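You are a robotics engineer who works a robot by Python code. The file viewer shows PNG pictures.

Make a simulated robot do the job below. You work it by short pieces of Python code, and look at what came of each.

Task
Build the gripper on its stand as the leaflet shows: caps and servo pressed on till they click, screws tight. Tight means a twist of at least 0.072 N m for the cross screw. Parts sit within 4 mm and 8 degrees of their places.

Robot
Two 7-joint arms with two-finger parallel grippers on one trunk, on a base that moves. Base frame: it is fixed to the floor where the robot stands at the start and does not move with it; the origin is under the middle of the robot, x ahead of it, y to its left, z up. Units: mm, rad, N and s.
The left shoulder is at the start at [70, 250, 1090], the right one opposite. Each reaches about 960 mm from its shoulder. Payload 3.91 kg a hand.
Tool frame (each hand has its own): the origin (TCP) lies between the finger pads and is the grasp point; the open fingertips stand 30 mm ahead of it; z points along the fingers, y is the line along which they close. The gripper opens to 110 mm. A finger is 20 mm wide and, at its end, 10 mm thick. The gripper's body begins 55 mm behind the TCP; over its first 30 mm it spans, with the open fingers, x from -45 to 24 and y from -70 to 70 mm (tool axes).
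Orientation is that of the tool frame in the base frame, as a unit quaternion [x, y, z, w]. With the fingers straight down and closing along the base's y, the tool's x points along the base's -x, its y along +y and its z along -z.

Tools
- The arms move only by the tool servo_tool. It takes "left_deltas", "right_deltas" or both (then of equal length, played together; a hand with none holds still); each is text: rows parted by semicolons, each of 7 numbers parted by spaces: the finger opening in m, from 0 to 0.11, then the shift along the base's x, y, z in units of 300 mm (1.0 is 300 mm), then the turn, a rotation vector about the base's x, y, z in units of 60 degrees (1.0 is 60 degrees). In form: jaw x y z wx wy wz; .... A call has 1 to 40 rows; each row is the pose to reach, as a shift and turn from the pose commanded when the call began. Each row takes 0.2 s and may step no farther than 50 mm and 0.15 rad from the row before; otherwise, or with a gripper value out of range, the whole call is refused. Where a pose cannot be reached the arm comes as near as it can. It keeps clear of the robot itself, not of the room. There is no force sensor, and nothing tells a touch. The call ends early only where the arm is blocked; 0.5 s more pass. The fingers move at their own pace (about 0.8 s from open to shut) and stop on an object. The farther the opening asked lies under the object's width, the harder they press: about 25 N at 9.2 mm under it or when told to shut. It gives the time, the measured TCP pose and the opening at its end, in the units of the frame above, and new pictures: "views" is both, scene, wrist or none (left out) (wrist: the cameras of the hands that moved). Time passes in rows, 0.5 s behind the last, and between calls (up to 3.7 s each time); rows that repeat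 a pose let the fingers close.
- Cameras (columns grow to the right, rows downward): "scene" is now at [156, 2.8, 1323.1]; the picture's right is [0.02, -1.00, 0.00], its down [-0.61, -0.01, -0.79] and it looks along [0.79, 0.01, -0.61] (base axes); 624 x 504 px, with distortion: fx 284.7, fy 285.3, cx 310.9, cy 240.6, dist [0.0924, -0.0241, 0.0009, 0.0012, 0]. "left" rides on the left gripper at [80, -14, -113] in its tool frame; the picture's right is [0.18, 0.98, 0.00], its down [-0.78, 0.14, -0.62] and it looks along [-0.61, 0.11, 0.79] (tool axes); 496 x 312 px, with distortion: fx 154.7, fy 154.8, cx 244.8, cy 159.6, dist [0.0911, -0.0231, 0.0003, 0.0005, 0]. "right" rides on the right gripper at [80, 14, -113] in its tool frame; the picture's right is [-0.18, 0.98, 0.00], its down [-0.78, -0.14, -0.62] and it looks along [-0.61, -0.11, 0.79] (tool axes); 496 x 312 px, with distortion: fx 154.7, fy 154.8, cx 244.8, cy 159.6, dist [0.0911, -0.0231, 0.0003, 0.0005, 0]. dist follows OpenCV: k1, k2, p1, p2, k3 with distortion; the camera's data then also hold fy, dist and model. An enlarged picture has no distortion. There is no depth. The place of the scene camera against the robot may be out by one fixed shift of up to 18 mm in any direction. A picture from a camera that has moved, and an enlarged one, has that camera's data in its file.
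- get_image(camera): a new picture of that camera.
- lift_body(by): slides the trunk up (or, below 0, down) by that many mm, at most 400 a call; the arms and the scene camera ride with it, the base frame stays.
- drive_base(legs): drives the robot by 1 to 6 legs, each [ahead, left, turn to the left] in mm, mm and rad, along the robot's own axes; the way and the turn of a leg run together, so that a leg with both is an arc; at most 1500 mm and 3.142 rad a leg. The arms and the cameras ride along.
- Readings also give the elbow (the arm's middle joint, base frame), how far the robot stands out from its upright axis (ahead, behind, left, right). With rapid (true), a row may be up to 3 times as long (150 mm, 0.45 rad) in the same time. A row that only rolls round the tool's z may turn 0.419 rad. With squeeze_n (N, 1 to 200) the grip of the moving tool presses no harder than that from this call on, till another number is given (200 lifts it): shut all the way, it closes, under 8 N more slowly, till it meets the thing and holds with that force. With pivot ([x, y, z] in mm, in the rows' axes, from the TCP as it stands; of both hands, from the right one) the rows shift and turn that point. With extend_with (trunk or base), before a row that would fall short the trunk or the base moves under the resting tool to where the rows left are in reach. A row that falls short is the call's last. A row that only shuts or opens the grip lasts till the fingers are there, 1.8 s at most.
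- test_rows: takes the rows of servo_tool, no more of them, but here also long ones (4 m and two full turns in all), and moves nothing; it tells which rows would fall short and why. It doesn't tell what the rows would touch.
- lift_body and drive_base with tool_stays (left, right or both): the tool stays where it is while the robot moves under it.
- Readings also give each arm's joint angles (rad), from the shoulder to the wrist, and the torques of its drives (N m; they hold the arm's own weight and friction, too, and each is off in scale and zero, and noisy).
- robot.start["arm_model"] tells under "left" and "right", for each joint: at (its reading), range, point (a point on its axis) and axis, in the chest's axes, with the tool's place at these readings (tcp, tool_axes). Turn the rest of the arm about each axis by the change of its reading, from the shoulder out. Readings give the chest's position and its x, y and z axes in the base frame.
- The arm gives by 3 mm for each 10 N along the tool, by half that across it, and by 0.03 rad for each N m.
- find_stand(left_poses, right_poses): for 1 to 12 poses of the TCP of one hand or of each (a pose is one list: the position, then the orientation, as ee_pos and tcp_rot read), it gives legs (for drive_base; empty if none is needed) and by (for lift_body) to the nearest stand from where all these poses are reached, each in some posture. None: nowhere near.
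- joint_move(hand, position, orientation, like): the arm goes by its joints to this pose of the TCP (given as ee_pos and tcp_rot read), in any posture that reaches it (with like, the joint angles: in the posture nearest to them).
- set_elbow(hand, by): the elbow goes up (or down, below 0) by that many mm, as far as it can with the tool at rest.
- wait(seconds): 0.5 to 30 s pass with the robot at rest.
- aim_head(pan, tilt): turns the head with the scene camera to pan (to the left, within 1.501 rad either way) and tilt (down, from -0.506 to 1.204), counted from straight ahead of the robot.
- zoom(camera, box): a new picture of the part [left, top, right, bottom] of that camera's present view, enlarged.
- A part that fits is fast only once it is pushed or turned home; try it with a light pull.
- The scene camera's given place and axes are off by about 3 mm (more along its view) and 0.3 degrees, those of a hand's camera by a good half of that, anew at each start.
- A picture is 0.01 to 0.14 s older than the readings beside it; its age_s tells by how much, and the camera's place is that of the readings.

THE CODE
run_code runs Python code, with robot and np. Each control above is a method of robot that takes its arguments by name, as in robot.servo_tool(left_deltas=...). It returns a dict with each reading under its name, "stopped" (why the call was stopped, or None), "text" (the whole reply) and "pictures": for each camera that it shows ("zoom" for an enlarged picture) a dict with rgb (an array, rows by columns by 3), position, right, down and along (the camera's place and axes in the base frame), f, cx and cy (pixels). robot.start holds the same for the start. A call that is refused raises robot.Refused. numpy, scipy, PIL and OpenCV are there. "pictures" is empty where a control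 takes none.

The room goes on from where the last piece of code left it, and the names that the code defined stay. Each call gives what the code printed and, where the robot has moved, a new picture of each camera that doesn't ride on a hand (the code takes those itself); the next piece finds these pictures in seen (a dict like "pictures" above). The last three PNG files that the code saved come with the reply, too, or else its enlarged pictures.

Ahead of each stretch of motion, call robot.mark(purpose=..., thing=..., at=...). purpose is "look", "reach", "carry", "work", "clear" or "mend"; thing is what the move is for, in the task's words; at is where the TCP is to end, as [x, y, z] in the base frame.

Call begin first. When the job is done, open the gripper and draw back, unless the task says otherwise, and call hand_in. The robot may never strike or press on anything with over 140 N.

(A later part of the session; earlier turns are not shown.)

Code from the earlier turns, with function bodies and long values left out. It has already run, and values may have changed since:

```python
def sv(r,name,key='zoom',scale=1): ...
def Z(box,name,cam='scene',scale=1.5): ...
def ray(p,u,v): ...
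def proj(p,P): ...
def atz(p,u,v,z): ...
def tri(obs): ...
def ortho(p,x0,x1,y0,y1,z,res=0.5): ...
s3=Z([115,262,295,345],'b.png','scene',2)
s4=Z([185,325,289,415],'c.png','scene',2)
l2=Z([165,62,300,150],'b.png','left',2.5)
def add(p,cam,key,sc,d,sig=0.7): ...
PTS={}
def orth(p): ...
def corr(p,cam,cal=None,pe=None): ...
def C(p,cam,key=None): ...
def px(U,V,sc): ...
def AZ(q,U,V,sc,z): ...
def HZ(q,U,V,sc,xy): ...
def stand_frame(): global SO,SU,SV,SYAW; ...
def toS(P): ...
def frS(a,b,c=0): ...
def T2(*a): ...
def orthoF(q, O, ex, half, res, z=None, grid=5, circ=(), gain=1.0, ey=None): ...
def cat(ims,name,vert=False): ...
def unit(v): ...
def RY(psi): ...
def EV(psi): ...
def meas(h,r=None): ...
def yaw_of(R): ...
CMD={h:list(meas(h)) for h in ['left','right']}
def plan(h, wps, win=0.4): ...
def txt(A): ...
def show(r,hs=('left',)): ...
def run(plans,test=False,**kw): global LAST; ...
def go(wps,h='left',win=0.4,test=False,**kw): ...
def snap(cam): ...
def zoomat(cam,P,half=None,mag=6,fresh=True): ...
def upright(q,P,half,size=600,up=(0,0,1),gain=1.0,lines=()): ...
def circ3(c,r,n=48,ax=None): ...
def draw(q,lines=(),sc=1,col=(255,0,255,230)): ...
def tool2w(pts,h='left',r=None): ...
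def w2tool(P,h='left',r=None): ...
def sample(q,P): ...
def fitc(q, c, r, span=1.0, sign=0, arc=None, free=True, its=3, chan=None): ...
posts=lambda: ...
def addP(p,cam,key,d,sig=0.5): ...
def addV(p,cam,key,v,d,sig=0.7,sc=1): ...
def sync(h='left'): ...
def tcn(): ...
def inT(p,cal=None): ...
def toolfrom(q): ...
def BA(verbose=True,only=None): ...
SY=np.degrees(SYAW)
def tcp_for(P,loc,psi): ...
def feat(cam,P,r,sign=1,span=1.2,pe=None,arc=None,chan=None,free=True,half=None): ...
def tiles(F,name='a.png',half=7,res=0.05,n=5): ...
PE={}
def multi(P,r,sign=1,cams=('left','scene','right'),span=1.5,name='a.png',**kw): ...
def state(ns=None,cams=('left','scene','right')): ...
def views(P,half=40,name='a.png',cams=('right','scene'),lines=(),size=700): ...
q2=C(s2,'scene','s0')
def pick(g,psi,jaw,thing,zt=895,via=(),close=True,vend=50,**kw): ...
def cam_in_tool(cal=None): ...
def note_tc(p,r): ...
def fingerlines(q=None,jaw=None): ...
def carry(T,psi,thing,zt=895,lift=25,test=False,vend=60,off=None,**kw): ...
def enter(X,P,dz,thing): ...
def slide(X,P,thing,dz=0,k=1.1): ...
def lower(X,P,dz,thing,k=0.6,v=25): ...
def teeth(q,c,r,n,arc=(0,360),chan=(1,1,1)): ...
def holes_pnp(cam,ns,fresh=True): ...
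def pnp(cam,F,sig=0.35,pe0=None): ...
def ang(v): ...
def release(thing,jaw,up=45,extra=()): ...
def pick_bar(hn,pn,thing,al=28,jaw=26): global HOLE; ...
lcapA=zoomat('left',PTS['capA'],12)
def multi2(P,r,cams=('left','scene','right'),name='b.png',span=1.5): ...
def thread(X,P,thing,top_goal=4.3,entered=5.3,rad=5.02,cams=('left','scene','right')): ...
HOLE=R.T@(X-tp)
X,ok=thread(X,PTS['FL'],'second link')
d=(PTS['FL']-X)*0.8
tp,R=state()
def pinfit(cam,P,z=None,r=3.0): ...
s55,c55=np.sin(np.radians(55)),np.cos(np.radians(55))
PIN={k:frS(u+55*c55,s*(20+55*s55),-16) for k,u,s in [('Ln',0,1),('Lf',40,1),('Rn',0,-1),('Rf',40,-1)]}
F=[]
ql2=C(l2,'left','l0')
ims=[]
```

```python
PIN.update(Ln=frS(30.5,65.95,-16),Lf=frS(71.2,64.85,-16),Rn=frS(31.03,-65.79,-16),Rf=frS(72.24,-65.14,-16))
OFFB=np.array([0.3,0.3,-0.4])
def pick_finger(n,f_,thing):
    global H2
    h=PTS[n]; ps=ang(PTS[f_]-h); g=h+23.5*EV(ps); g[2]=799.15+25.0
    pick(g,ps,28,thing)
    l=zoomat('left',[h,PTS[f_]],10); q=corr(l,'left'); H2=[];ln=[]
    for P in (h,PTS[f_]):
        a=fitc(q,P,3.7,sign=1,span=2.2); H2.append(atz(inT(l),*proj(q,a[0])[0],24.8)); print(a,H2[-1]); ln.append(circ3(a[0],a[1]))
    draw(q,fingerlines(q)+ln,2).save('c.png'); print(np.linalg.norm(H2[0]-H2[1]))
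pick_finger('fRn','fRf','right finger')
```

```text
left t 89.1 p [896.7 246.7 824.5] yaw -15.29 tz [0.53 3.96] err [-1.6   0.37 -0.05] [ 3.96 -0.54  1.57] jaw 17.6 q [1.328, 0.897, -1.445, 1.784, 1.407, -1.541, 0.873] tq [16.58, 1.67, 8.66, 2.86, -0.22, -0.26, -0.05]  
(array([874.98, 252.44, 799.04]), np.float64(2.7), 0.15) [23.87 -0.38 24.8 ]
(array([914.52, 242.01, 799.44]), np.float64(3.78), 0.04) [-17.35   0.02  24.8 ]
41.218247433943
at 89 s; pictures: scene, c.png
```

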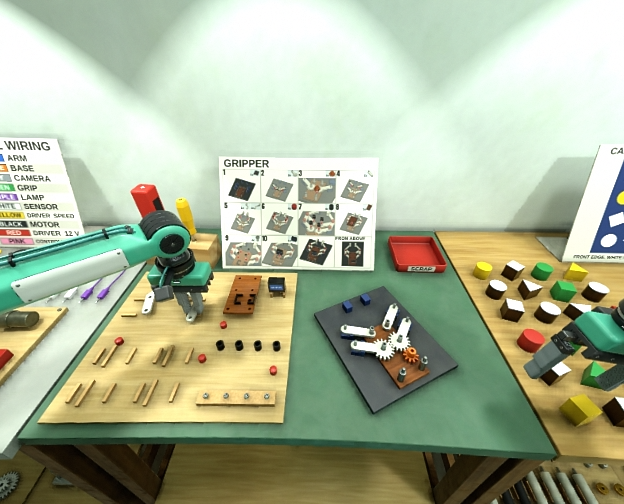

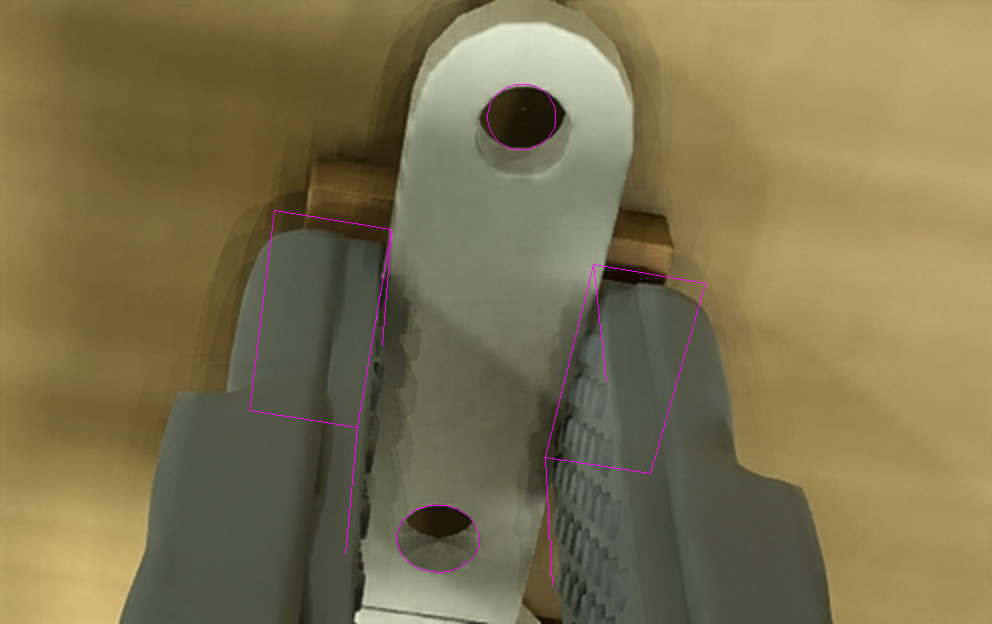

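```python
H2=[np.array([22.65,-0.05,24.8]),np.array([-17.35,0.0,24.8])]
mid=(PIN['Rn']+PIN['Rf'])/2; psi=ang(PIN['Rf']-PIN['Rn']); OFFS=np.array([0.7,0.7,0.3])
T=tcp_for(mid+[0,0,21.5],(H2[0]+H2[1])/2,psi); r=carry(T,psi,'right finger')
VIS=dict(left=['ML','MR','FL','FR'],scene=['ML','MR','FL'],right=['ML','MR','FL'])
tp,R=state(); Xn=tp+R@H2[0]; Xf=tp+R@H2[1]; print(toS(Xn),toS(Xf))
ln=[circ3(Xn,3.7),circ3(Xf,3.7)]+[circ3(PIN[k]+[0,0,z],3) for k in ('Rn','Rf') for z in (0,12)]
views((Xn+Xf)/2-[0,0,8],45,lines=ln); views((Xn+Xf)/2-[0,0,8],45,lines=ln,cams=('left',),name='b.png',size=900)
```

```text
left t 92.8 p [ 764.5 -203.6  856.7] yaw 12.63 tz [3.54 4.42] err [ 1.13 -0.77 -0.26] [ 4.42 -3.53 -4.06] jaw 17.6 q [1.438, -0.164, -1.497, 1.18, 1.408, -1.609, 1.815] tq [19.45, -1.11, 7.67, 2.81, -0.22, -0.17, -0.05]  
left ['MR', 'FR'] pe [ 0.74  0.1  -1.02  0.71  0.12  1.87] res 0.16
scene ['ML', 'MR', 'FL'] pe [-0.07 -0.15 -0.1   0.34 -0.36  0.21] res 0.17
right ['ML', 'MR', 'FL'] pe [ 0.06  0.12  0.2   0.85  0.51 -1.61] res 0.35
tool [ 763.34 -203.27  858.17] -cmd [-0.02 -0.44  1.21] yaw 12.53 [1.8  4.93]
[ 30.76 -66.53   6.34] [ 70.76 -66.08   6.46]
at 93 s; pictures: scene, a.png, b.png
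```

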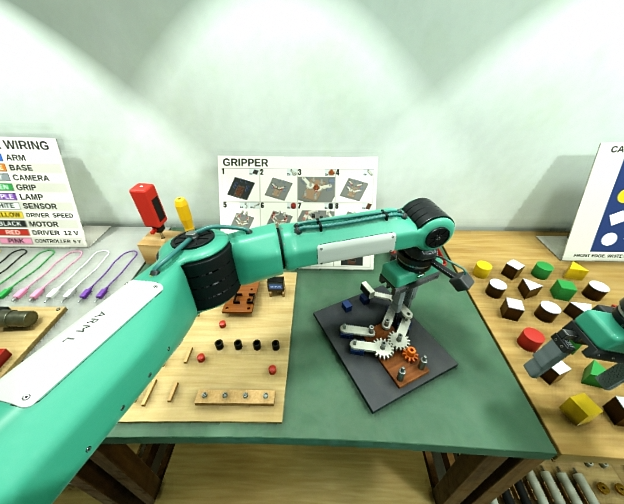

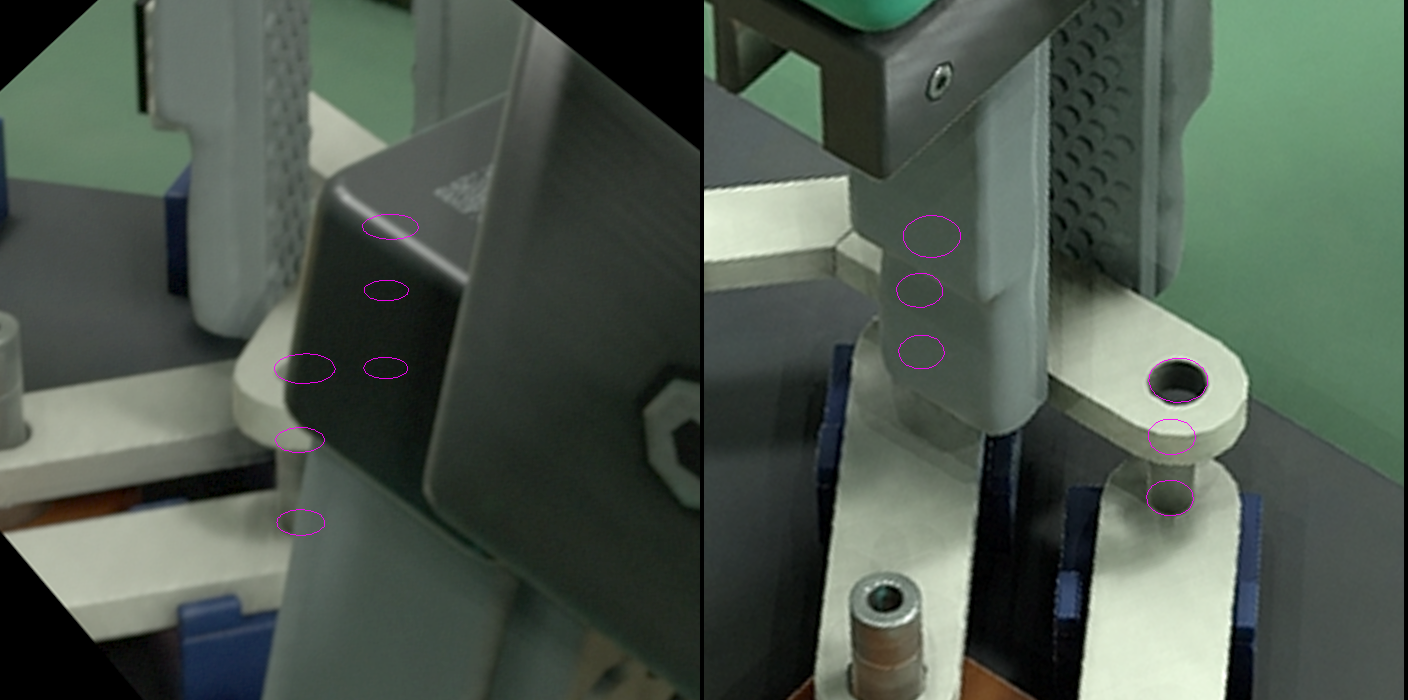

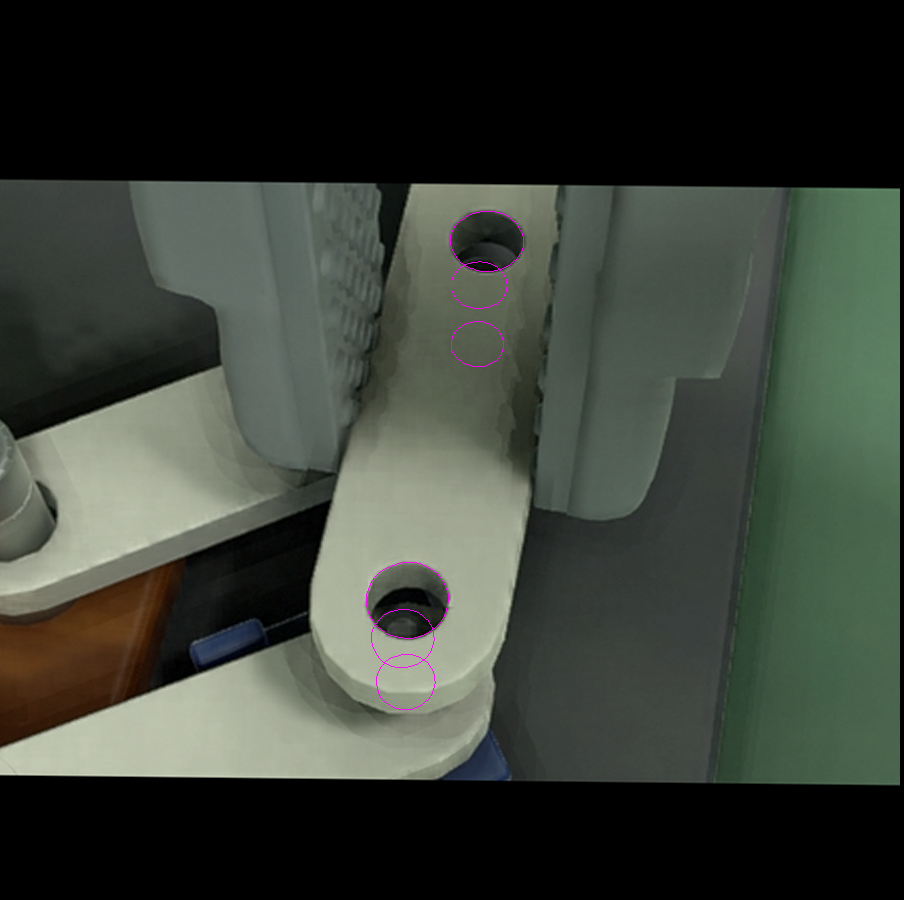

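```python
X,G=multi2(Xn,3.72,cams=('left','scene'),span=0.8,name=None)
dd=(X-Xn) if X is not None else np.zeros(3); print(dd)
H2=[h+R.T@dd for h in H2]; Xm=(Xn+Xf)/2+dd
r=enter(Xm,mid,-0.5-toS(Xm)[2],'right finger')
tp,R=state(); Xn=tp+R@H2[0]; Xf=tp+R@H2[1]; print(toS(Xn),toS(Xf))
ln=[circ3(Xn,3.7),circ3(Xf,3.7)]
views((Xn+Xf)/2-[0,0,4],40,lines=ln,cams=('left','scene'))
```

```text
hole [ 30.93 -66.49   5.88] [0.04, 0.04] ['left', 'scene']
[ 0.15  0.08 -0.47]
left t 94.0 p [ 765.4 -201.4  850.2] yaw 12.63 tz [3.76 2.43] err [ 1.51  0.51 -0.32] [ 2.44 -3.75 -4.06] jaw 17.6 q [1.428, -0.161, -1.503, 1.182, 1.401, -1.6, 1.813] tq [19.16, -1.63, 7.94, 2.56, -0.25, -0.14, -0.03]  
left ['ML', 'MR', 'FL', 'FR'] pe [-1.65  0.18 -1.45  0.61 -0.8   3.32] res 0.19
scene ['ML', 'MR', 'FL'] pe [-0.05 -0.15 -0.03  0.31 -0.4   0.13] res 0.15
right ['ML', 'MR', 'FL'] pe [ 0.11  0.06  0.31  0.77  0.65 -1.54] res 0.35
tool [ 764.21 -202.08  851.33] -cmd [ 0.32 -0.17  0.8 ] yaw 12.46 [1.6  4.78]
[ 32.02 -65.47  -0.96] [ 72.02 -65.07  -0.86]
at 94 s; pictures: scene, a.png
```

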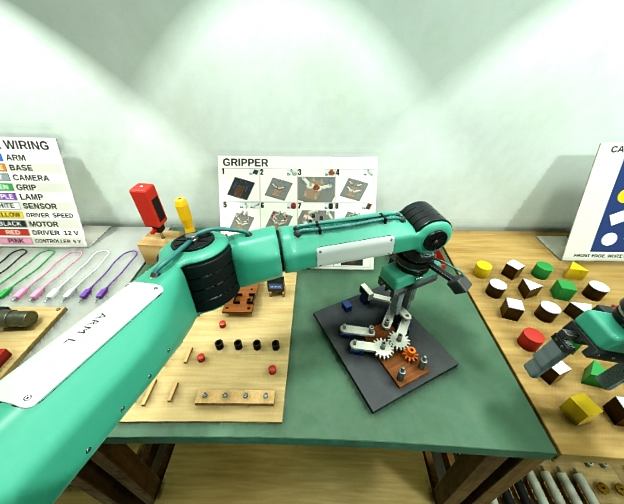

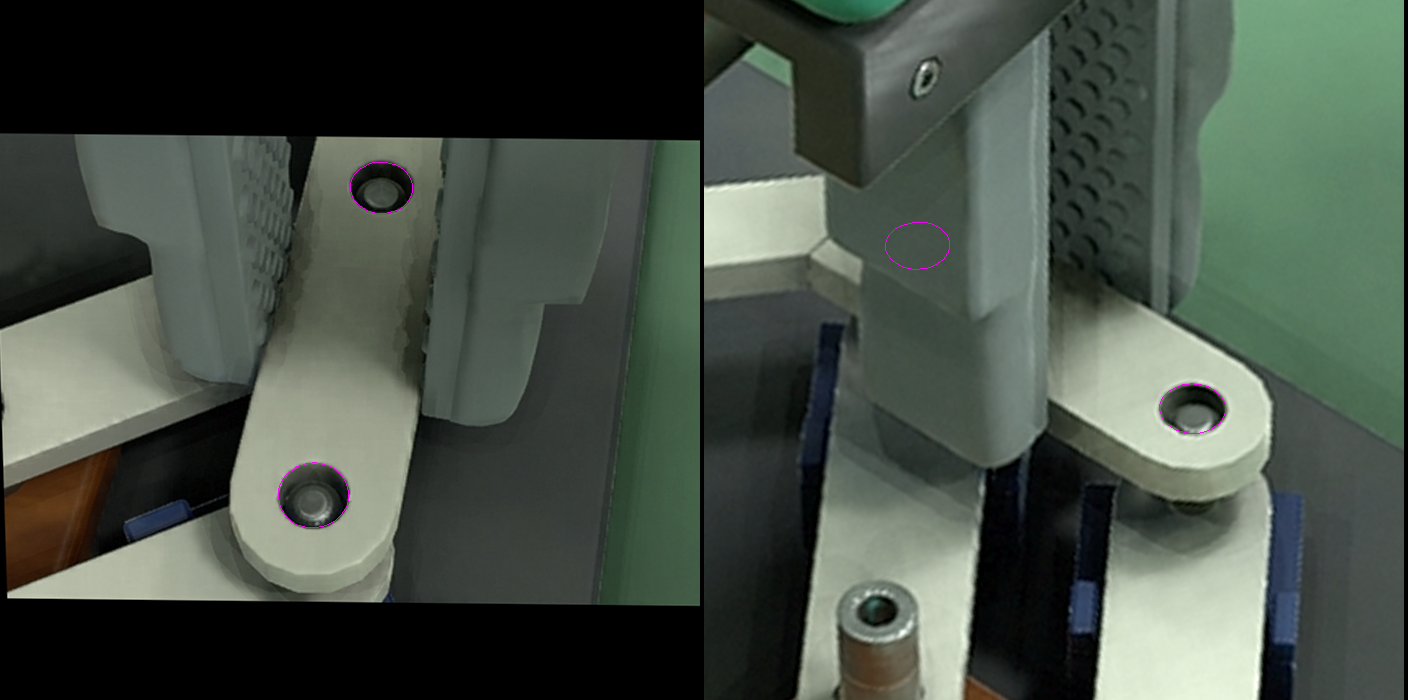

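```python
r=lower((Xn+Xf)/2,mid,-9.3,'right finger',v=18)
release('right finger',25)
tp,R=state(); views(frS(70,-50,-10),70,cams=('left','scene'))
```

```text
left t 95.1 p [ 764.3 -202.   840.9] yaw 12.74 tz [3.75 2.43] err [ 0.61  0.07 -0.32] [ 2.44 -3.75 -2.07] jaw 17.6 q [1.415, -0.161, -1.51, 1.176, 1.391, -1.59, 1.812] tq [18.69, -1.68, 7.59, 2.44, -0.28, -0.18, -0.1]  
left t 97.0 p [ 764.6 -202.8  886.5] yaw 12.86 tz [-0.9   7.95] err [ 0.91 -0.73  0.28] [ 7.95  0.9  -0.08] jaw 25.4 q [1.482, -0.164, -1.473, 1.185, 1.443, -1.646, 1.824] tq [19.62, -0.81, 7.61, 2.86, -0.18, -0.34, -0.06]  
left ['ML', 'MR', 'FL', 'FR'] pe [-0.86  1.18 -0.85 -0.35 -0.62  2.75] res 0.2
scene ['ML', 'MR', 'FL'] pe [-0.09 -0.21 -0.21  0.52 -0.29  0.48] res 0.25
right ['ML', 'MR', 'FL'] pe [ 0.45  0.07  0.09  1.08 -0.41 -1.19] res 0.28
tool [ 763.93 -202.2   887.01] -cmd [ 0.24 -0.13  0.78] yaw 12.74 [-0.05  9.47]
at 97 s; pictures: scene, a.png
```

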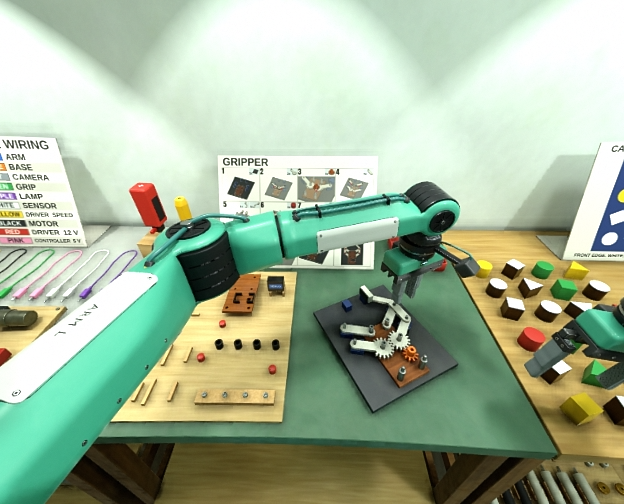

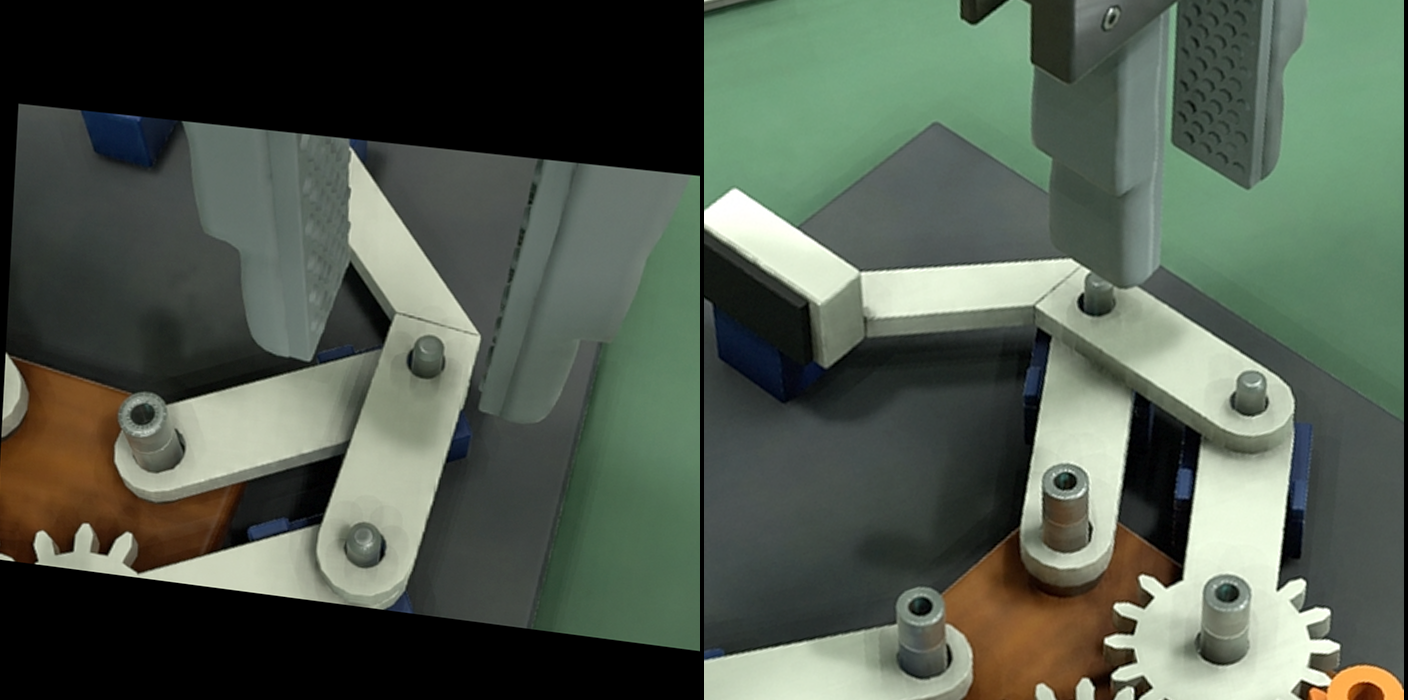

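```python
for k in ['Ln','Lf']:
    a=pinfit('scene',PIN[k]); b=pinfit('right',PIN[k]); X,e=tri([(a['q'],*a['uv']),(b['q'],*b['uv'])]); print(k,toS(a['c']),toS(b['c']),toS(X),e); PIN[k]=np.r_[X[:2],PIN[k][2]]
pick_finger('fLn','fLf','left finger')
```

```text
Ln [ 30.59  65.81 -16.  ] [ 30.67  65.87 -16.  ] [ 30.58  65.82 -15.96] [0.01, 0.01]
Lf [ 71.22  64.71 -16.  ] [ 71.62  64.95 -16.  ] [ 71.19  64.73 -15.82] [0.07, 0.07]
left t 102.7 p [944.7 350.5 823.6] yaw -0.23 tz [4.01 5.99] err [-1.4   0.02 -0.95] [ 5.99 -4.02  1.13] jaw 17.2 q [1.328, 1.038, -1.431, 1.656, 1.435, -1.51, 0.866] tq [15.69, 2.68, 8.64, 2.49, -0.2, -0.17, -0.11]  
(array([923.7 , 349.72, 799.38]), np.float64(3.74), 0.028) [21.49 -0.17 24.8 ]
(array([963.69, 349.88, 799.91]), np.float64(3.81), 0.03) [-18.65   0.27  24.8 ]
40.14488048889859
at 103 s; pictures: scene, c.png
```

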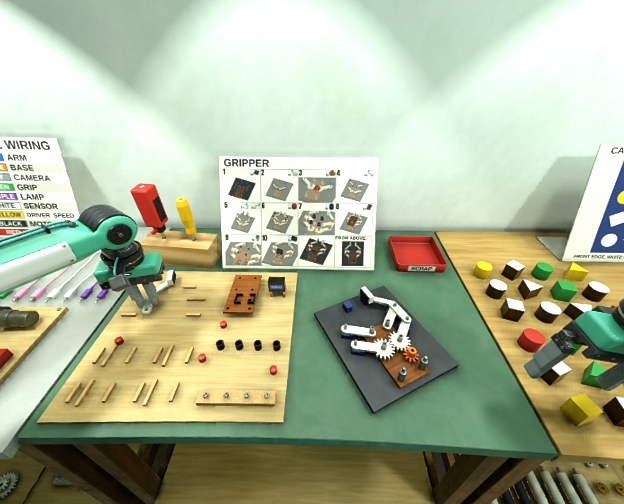

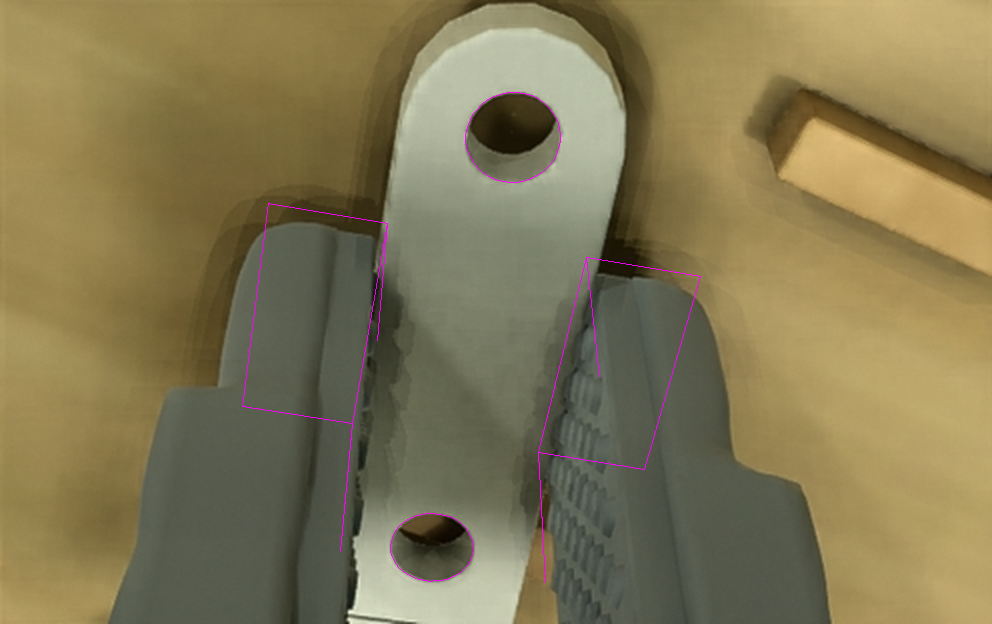

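```python
mid=(PIN['Ln']+PIN['Lf'])/2; psi=ang(PIN['Lf']-PIN['Ln'])-0.4; OFFS=np.array([0.4,0.2,0.6])
T=tcp_for(mid+[0,0,21.5],(H2[0]+H2[1])/2,psi); r=carry(T,psi,'left finger')
VIS=dict(left=['ML','MR','FL','FR'],scene=['ML','MR'],right=['ML','MR','FL','FR'])
tp,R=state(); Xn=tp+R@H2[0]; Xf=tp+R@H2[1]; print(toS(Xn),toS(Xf))
X,G=multi2(Xn,3.72,span=1.0,name=None)
ln=[circ3(Xn,3.7),circ3(Xf,3.7)]+[circ3(PIN[k]+[0,0,z],3) for k in ('Ln','Lf') for z in (0,12)]
views((Xn+Xf)/2-[0,0,8],45,lines=ln); views((Xn+Xf)/2-[0,0,8],45,lines=ln,cams=('left',),name='b.png',size=900)
```

```text
left t 106.4 p [735.8 -74.  856.3] yaw 9.76 tz [-2.33  3.82] err [ 1.13  1.   -0.36] [ 3.81  2.34 -4.68] jaw 17.2 q [1.4, 0.162, -1.494, 1.684, 1.408, -1.639, 1.941] tq [18.74, -1.12, 8.37, 2.82, -0.29, -0.12, -0.02]  
left ['ML', 'MR', 'FL', 'FR'] pe [-0.3   0.25 -0.16  1.42 -0.84  1.13] res 0.22
scene ['ML', 'MR'] pe [-0.03 -0.11  0.15  0.48 -0.1   0.69] res 0.15
right ['MR', 'FL', 'FR'] pe [ 0.16  0.08  0.09  0.96  0.08 -1.73] res 0.29
tool [735.38 -74.15 857.05] -cmd [0.7  0.85 0.39] yaw 9.69 [-4.55  3.63]
[31.16 66.54  5.37] [71.29 65.4   5.22]
 hole [31.12 66.55  5.47] [0.02, 0.03, 0.05] ['left', 'scene', 'right']
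at 106 s; pictures: scene, a.png, b.png
```

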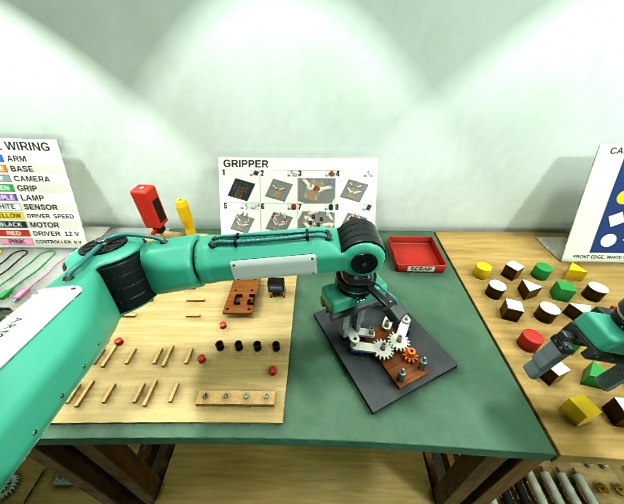

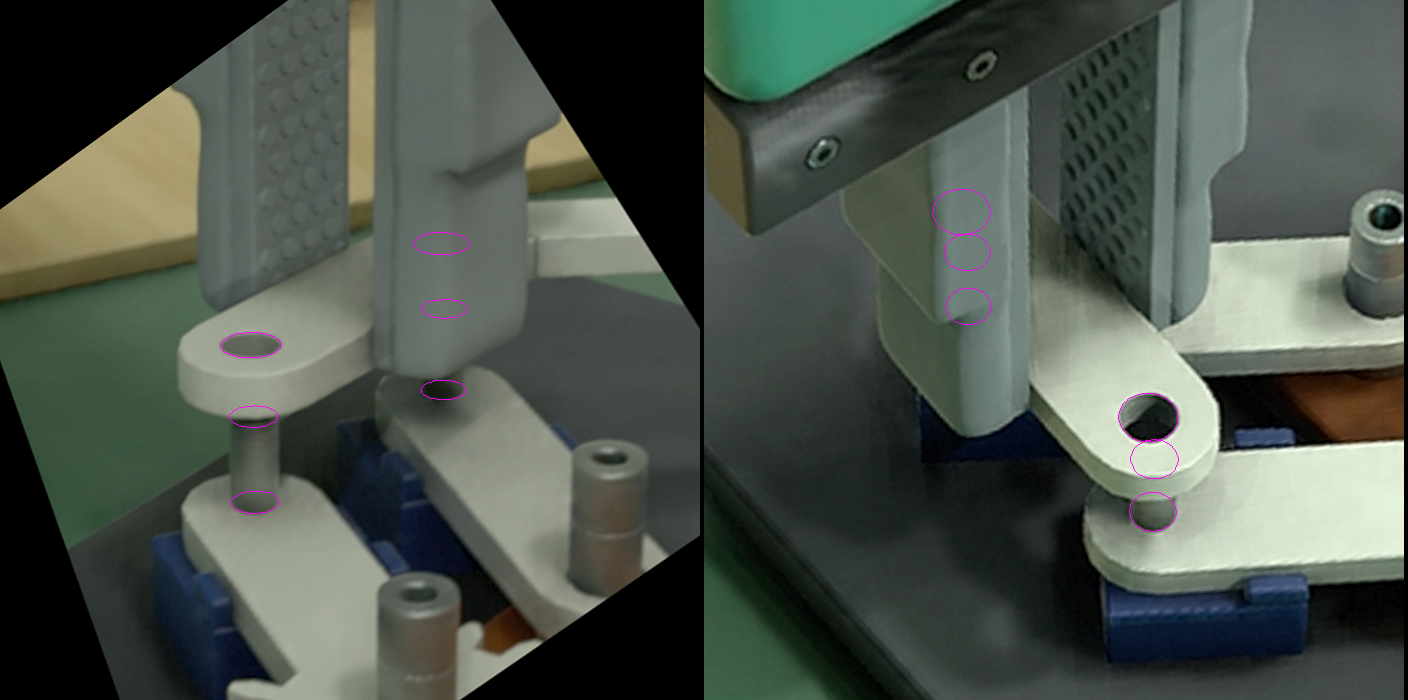

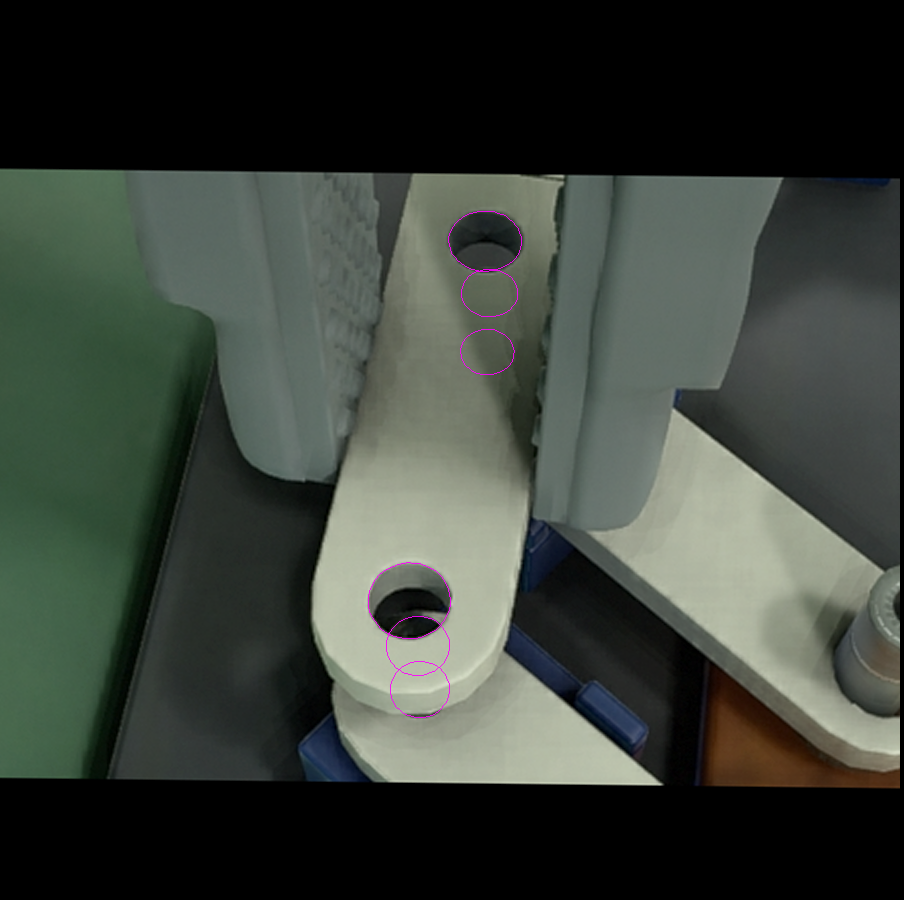

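```python
Xm=(Xn+Xf)/2
r=enter(Xm,mid,-0.5-toS(Xm)[2],'left finger')
tp,R=state(); Xn=tp+R@H2[0]; Xf=tp+R@H2[1]; print(toS(Xn),toS(Xf))
ln=[circ3(Xn,3.7),circ3(Xf,3.7)]
views((Xn+Xf)/2-[0,0,4],40,lines=ln,cams=('left','right'))
```

```text
left t 107.5 p [735.7 -73.3 850.6] yaw 9.76 tz [-2.33  3.82] err [ 1.21  2.46 -0.27] [ 3.81  2.34 -4.68] jaw 17.2 q [1.391, 0.157, -1.499, 1.679, 1.4, -1.634, 1.941] tq [18.56, -0.96, 8.77, 2.85, -0.2, 0.06, -0.16]  
left ['ML', 'MR', 'FL', 'FR'] pe [-0.65  0.77  0.36  0.63 -1.12  2.  ] res 0.24
scene ['ML', 'MR'] pe [-0.04 -0.11  0.13  0.47 -0.09  0.69] res 0.14
right ['ML', 'MR', 'FL', 'FR'] pe [ 0.34  0.1   0.12  1.53 -0.01 -0.84] res 0.22
tool [734.74 -75.6  851.47] -cmd [0.26 0.16 0.61] yaw 9.73 [-3.89  5.91]
[30.27 65.29 -0.23] [70.4  64.18 -0.34]
at 108 s; pictures: scene, a.png
```

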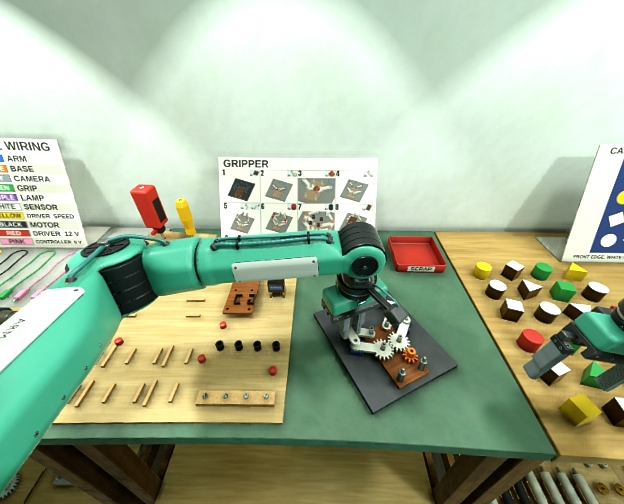

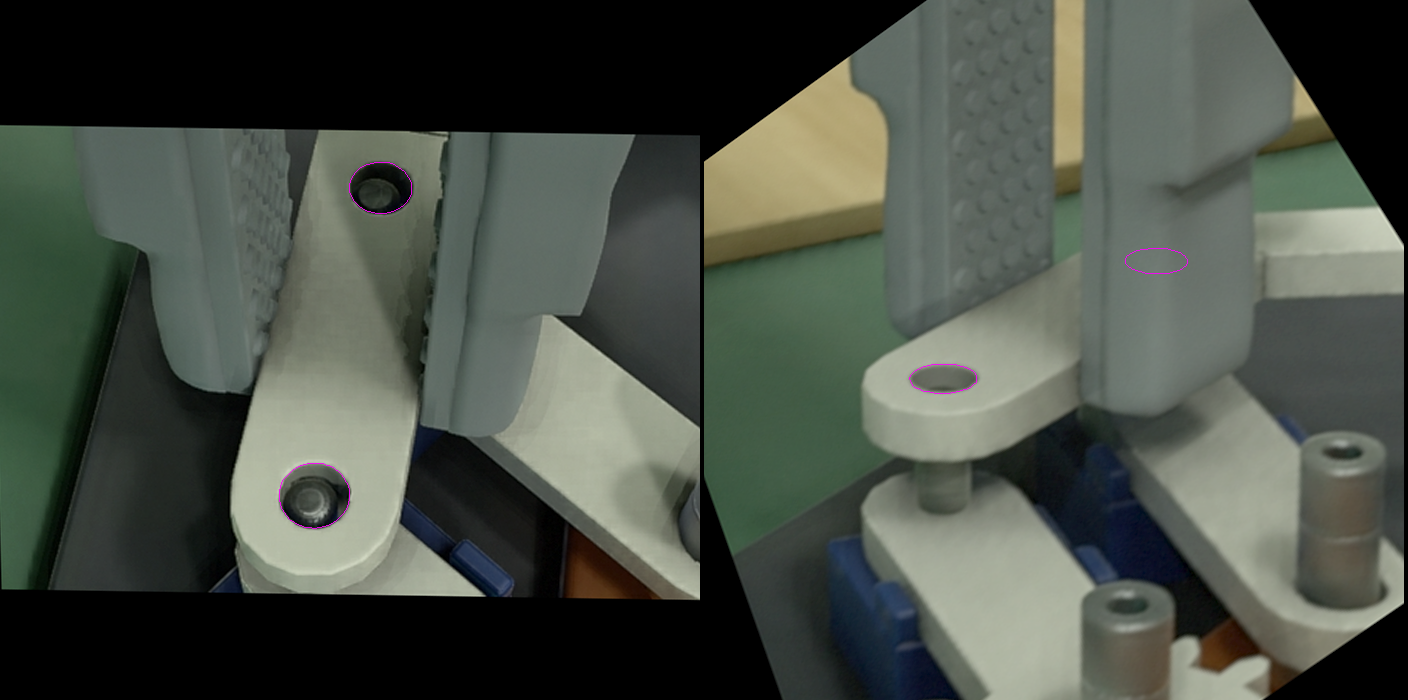

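```python
r=lower((Xn+Xf)/2,mid,-10.0,'left finger',v=18,k=0.4)
release('left finger',25)
tp,R=state(); views(frS(70,45,-10),65,cams=('left','right'))
q=corr(lcapA,'left'); c=PTS['capA']
print(c)
qs4=C(s4,'scene','s0')
cat([draw(upright(q,c-[0,0,4],12,600)),draw(upright(qs4,AZ(qs4,1038,515,2,792),12,600))],'b.png')
```

```text
left t 108.7 p [734.4 -74.4 841.9] yaw 9.76 tz [-0.34  3.99] err [-0.26  1.1   1.03] [ 3.99  0.35 -4.68] jaw 17.2 q [1.379, 0.159, -1.508, 1.677, 1.384, -1.621, 1.937] tq [18.9, -0.9, 8.38, 3.29, -0.19, -0.15, -0.01]  
left t 110.5 p [736.9 -75.1 885.7] yaw 9.98 tz [-4.68  7.62] err [ 2.24  0.4  -0.17] [ 7.62  4.68 -0.69] jaw 25.2 q [1.452, 0.157, -1.466, 1.684, 1.464, -1.672, 1.953] tq [18.19, -0.04, 8.17, 2.23, -0.22, -0.19, -0.09]  
left ['ML', 'MR', 'FL', 'FR'] pe [ 0.64 -0.07 -1.58  1.16 -1.34  2.77] res 0.17
scene ['ML', 'MR'] pe [-0.06 -0.12  0.12  0.5  -0.19  0.62] res 0.12
right ['ML', 'MR', 'FL', 'FR'] pe [ 0.24  0.06  0.12  1.78  0.12 -0.49] res 0.21
tool [735.56 -75.49 886.21] -cmd [0.9  0.01 0.34] yaw 9.94 [-5.64  7.53]
[857.43 389.08 796.67]
at 111 s; pictures: scene, a.png, b.png
```

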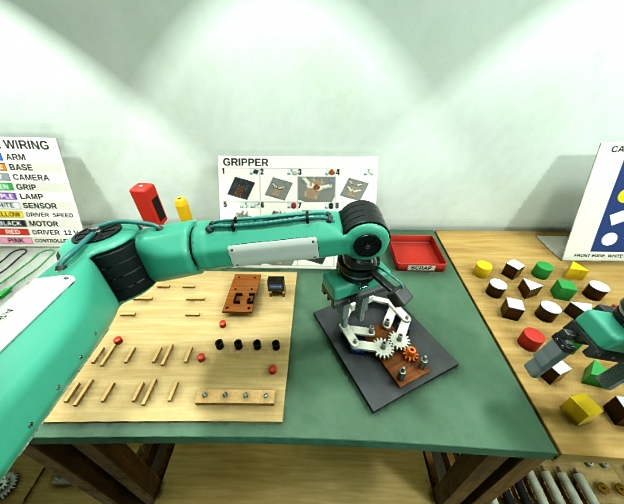

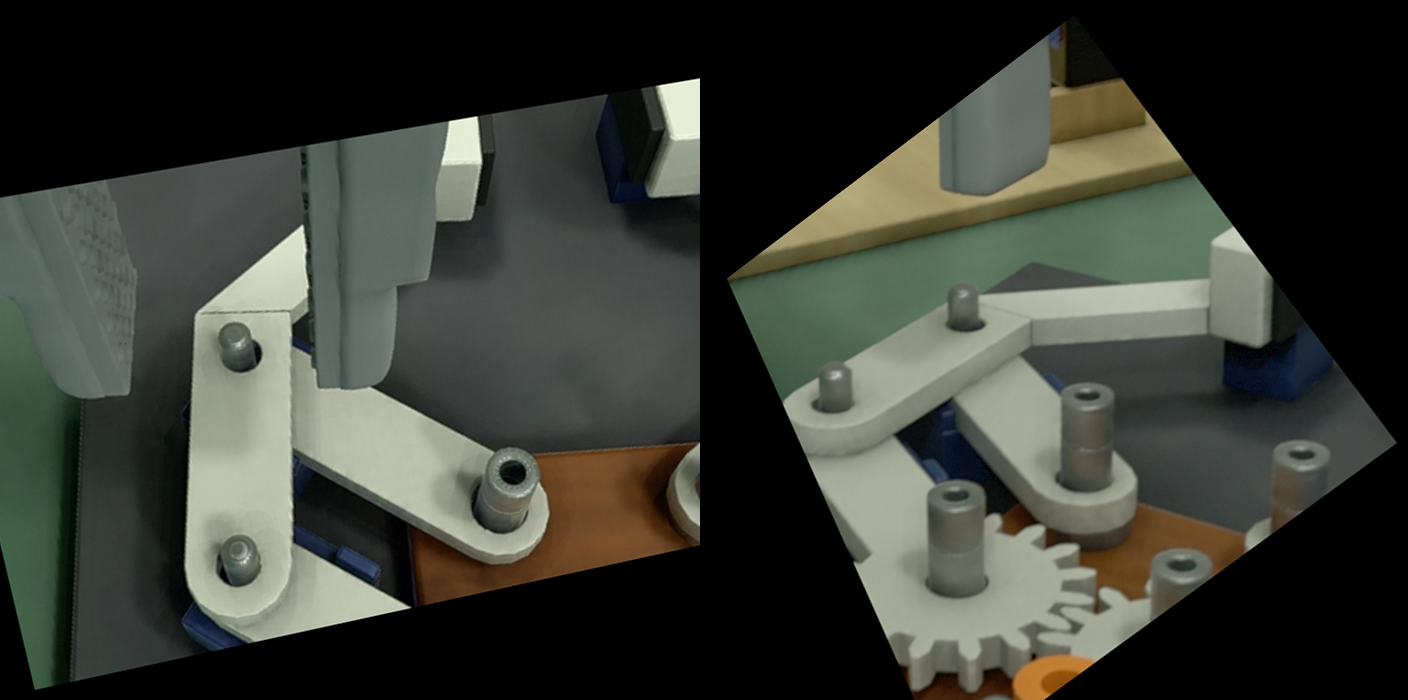

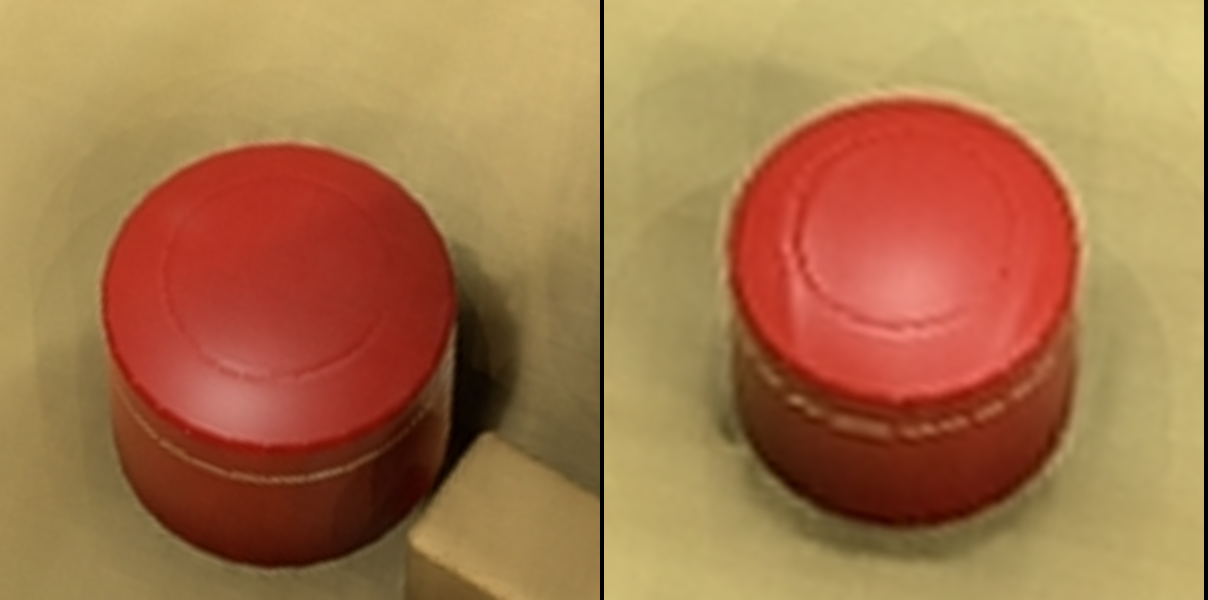

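```python
ZB=786.05
def cylfit(q,c,r,h,chan=(0,1,0),sign=1,span=1.5,free=False,wid=88):
    c=np.array(c,float); a0=ang(q['position']-c)
    b=fitc(q,c,r,span=span,sign=sign,arc=(a0-wid,a0+wid),free=free,chan=chan)
    t=fitc(q,b[0]+[0,0,h],r,span=span,sign=sign,arc=(a0+180-wid,a0+180+wid),free=free,chan=chan)
    return b,t
qs3=C(s3,'scene','s0'); CAP={};SPC={};ims=[]
for n,q,U,V in [('A',q2,597,185),('B',qs4,237,381),('C',qs3,743,655),('D',qs4,1039,531)]:
    b,t=cylfit(q,AZ(q,U,V,2,ZB),7,9.7,span=2); print(n,b,t); CAP[n]=np.r_[(b[0]+t[0])[:2]/2,ZB]
    ims.append(draw(upright(q,CAP[n]+[0,0,5],14,300),[circ3(CAP[n],7),circ3(CAP[n]+[0,0,9.7],7)]))
for n,U,V in [(0,440,247),(1,650,252),(2,862,257),(3,1075,264)]:
    q=qs4; b,t=cylfit(q,AZ(q,U,V,2,ZB),7.5,15.5,span=2,free=True); print(n,b,t); SPC[n]=np.r_[b[0][:2],ZB]
    ims.append(draw(upright(q,SPC[n]+[0,0,8],14,300,gain=2),[circ3(SPC[n],b[1]),circ3(SPC[n]+[0,0,15.5],b[1]),circ3(SPC[n]+[0,0,15.5],5)]))
cat([cat(ims[:4],None),cat(ims[4:],None)],'a.png',True)
ims=[]
for k in PIN:
    row=[]
    for cam in ['scene','left','right']:
        if k[0]=='R' and cam!='scene': continue
        p=zoomat(cam,PIN[k]+[0,0,10],8,fresh=False); q=corr(p,cam,None,PE[cam])
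        ims.append(orthoF(q,PIN[k]+[0,0,13.1],SU,6,0.04,grid=1,gain=1.3))
cat([cat(ims[:4],None),cat(ims[4:],None)],'b.png',True)
```

```text
A (array([857.74, 389.97, 786.05]), 7, 0.053) (array([858.14, 390.21, 795.75]), 7, 0.023)
B (array([772.3 , 222.92, 786.05]), 7, 0.029) (array([772.58, 223.01, 795.75]), 7, 0.016)
C (array([842.72, 182.85, 786.05]), 7, 0.049) (array([842.95, 182.93, 795.75]), 7, 0.046)
D (array([711.88,  88.77, 786.05]), 7, 0.021) (array([712.14,  88.8 , 795.75]), 7, 0.021)
0 (array([790.96, 188.23, 786.05]), np.float64(7.69), 0.022) (array([790.75, 188.19, 801.55]), np.float64(7.74), 0.026)
1 (array([780.67, 150.65, 786.05]), np.float64(7.7), 0.025) (array([780.43, 150.63, 801.55]), np.float64(7.73), 0.017)
2 (array([770.4 , 113.08, 786.05]), np.float64(7.72), 0.017) (array([770.16, 113.09, 801.55]), np.float64(7.73), 0.022)
3 (array([760.08,  75.51, 786.05]), np.float64(7.74), 0.02) (array([759.86,  75.52, 801.55]), np.float64(7.72), 0.018)
at 111 s; pictures: a.png, b.png
```

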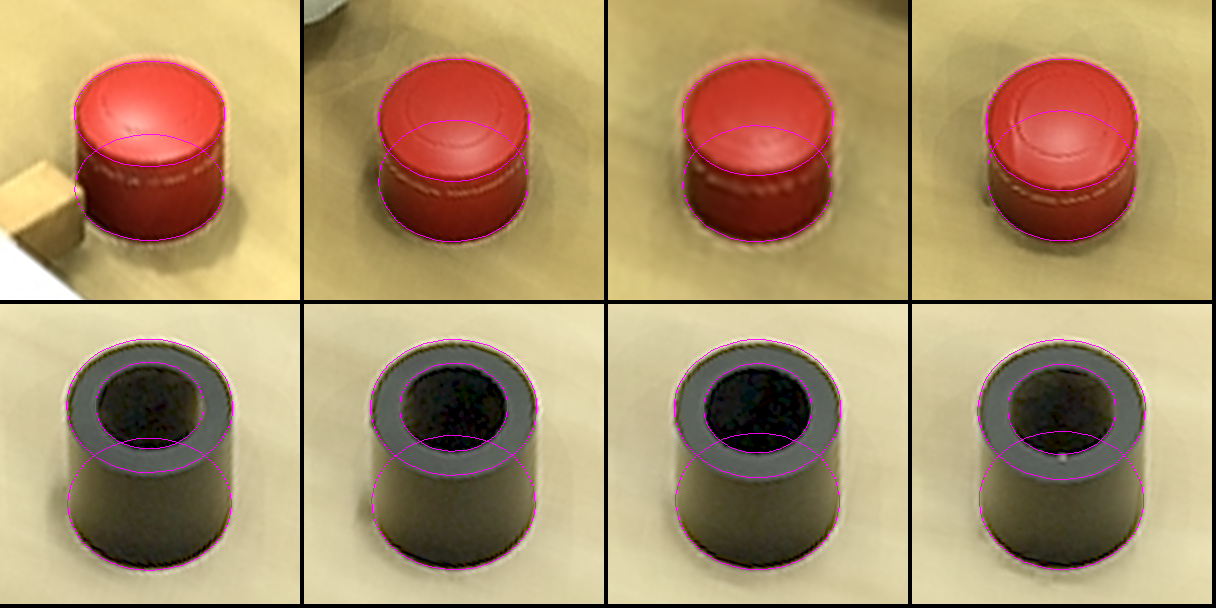

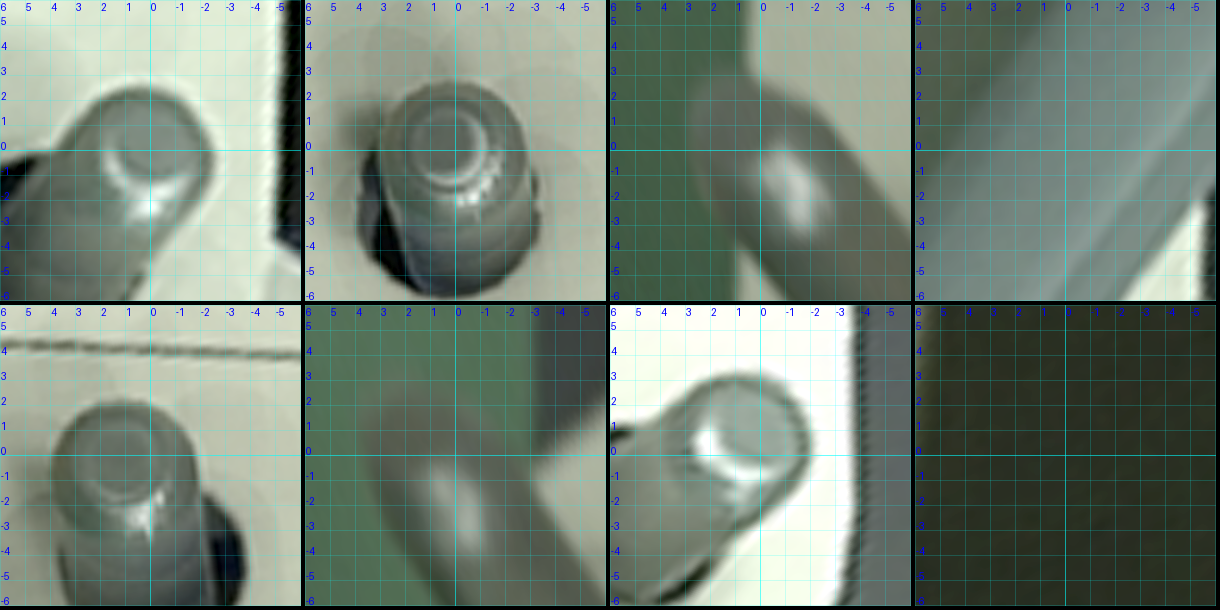

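```python
def pick_cyl(P,psi,r,h,tip,jaw,thing,name='c.png',chan=(0,1,0),dx=0):
    global BOT
    g=np.array(P)+[0,0,30+tip]+dx*EV(psi)
    pick(g,psi,jaw,thing)
    l=zoomat('left',np.array(P)+[0,0,h/2],r+5); q=corr(l,'left'); a0=ang(q['position']-P)
    b=fitc(q,P,r,span=2.2,sign=1,arc=(a0-50,a0+50),free=False,chan=chan); t=fitc(q,b[0]+[0,0,h],r,span=1.2,sign=1,arc=(a0+180-45,a0+180+45),free=False,chan=chan)
    BOT=atz(inT(l),*proj(q,b[0])[0],30+tip); TOPT=atz(inT(l),*proj(q,t[0])[0],30+tip-h); print('bot',BOT,b[2],'top',TOPT,t[2],'tool-cmd',toolfrom(q)[0]-CMD['left'][0])
    draw(q,[circ3(b[0],r),circ3(t[0],r)],2).save(name)
def pintop(k,cam='scene'):
    P=PIN[k]+[0,0,12.0]; p=zoomat(cam,P,8,fresh=False); q=corr(p,cam,None,PE[cam]); a0=ang(P-q['position'])
    c,rr,e=fitc(q,P,3,span=1.5,sign=1,arc=(a0-95,a0+95),free=False); return dict(p=p,q=q,P=P,c=c,r=rr,e=e,uv=proj(q,c)[0])
OFFB=np.array([0.4,0.1,-0.3])
pick_cyl(CAP['D'],SY,7,9.8,2.0,26,'first cap')
holes_pnp('scene',['ML','MR','FL','FR']); F=[pintop(k) for k in PIN]; tiles(F,'a.png')
for k,a in zip(PIN,F): print(k,toS(PIN[k]),toS(a['c']),a['e'])
```

```text
left t 114.1 p [711.1  89.  818.8] yaw 12.17 tz [-2.84  7.75] err [-0.51  0.32  0.45] [7.75 2.82 3.76] jaw 13.0 q [1.309, 0.562, -1.524, 2.107, 1.335, -1.609, 2.007] tq [15.83, 0.46, 7.81, 3.04, -0.19, -0.21, -0.07]  
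bot [-0.4 -0.1 32. ] 0.013 top [-0.55  0.07 22.2 ] 0.013 tool-cmd [-0.9   0.18  0.36]
scene ['ML', 'MR', 'FL', 'FR'] pe [-0.03 -0.18  0.11  0.14 -0.32  0.23] res 0.22
Ln [ 30.58  65.82 -16.  ] [30.63 65.89 -4.  ] 0.041
Lf [ 71.19  64.73 -16.  ] [70.83 65.71 -4.  ] 0.043
Rn [ 31.03 -65.79 -16.  ] [ 32.   -65.58  -4.  ] 0.045
Rf [ 72.24 -65.14 -16.  ] [ 72.05 -65.7   -4.  ] 0.051
at 114 s; pictures: scene, c.png, a.png
```

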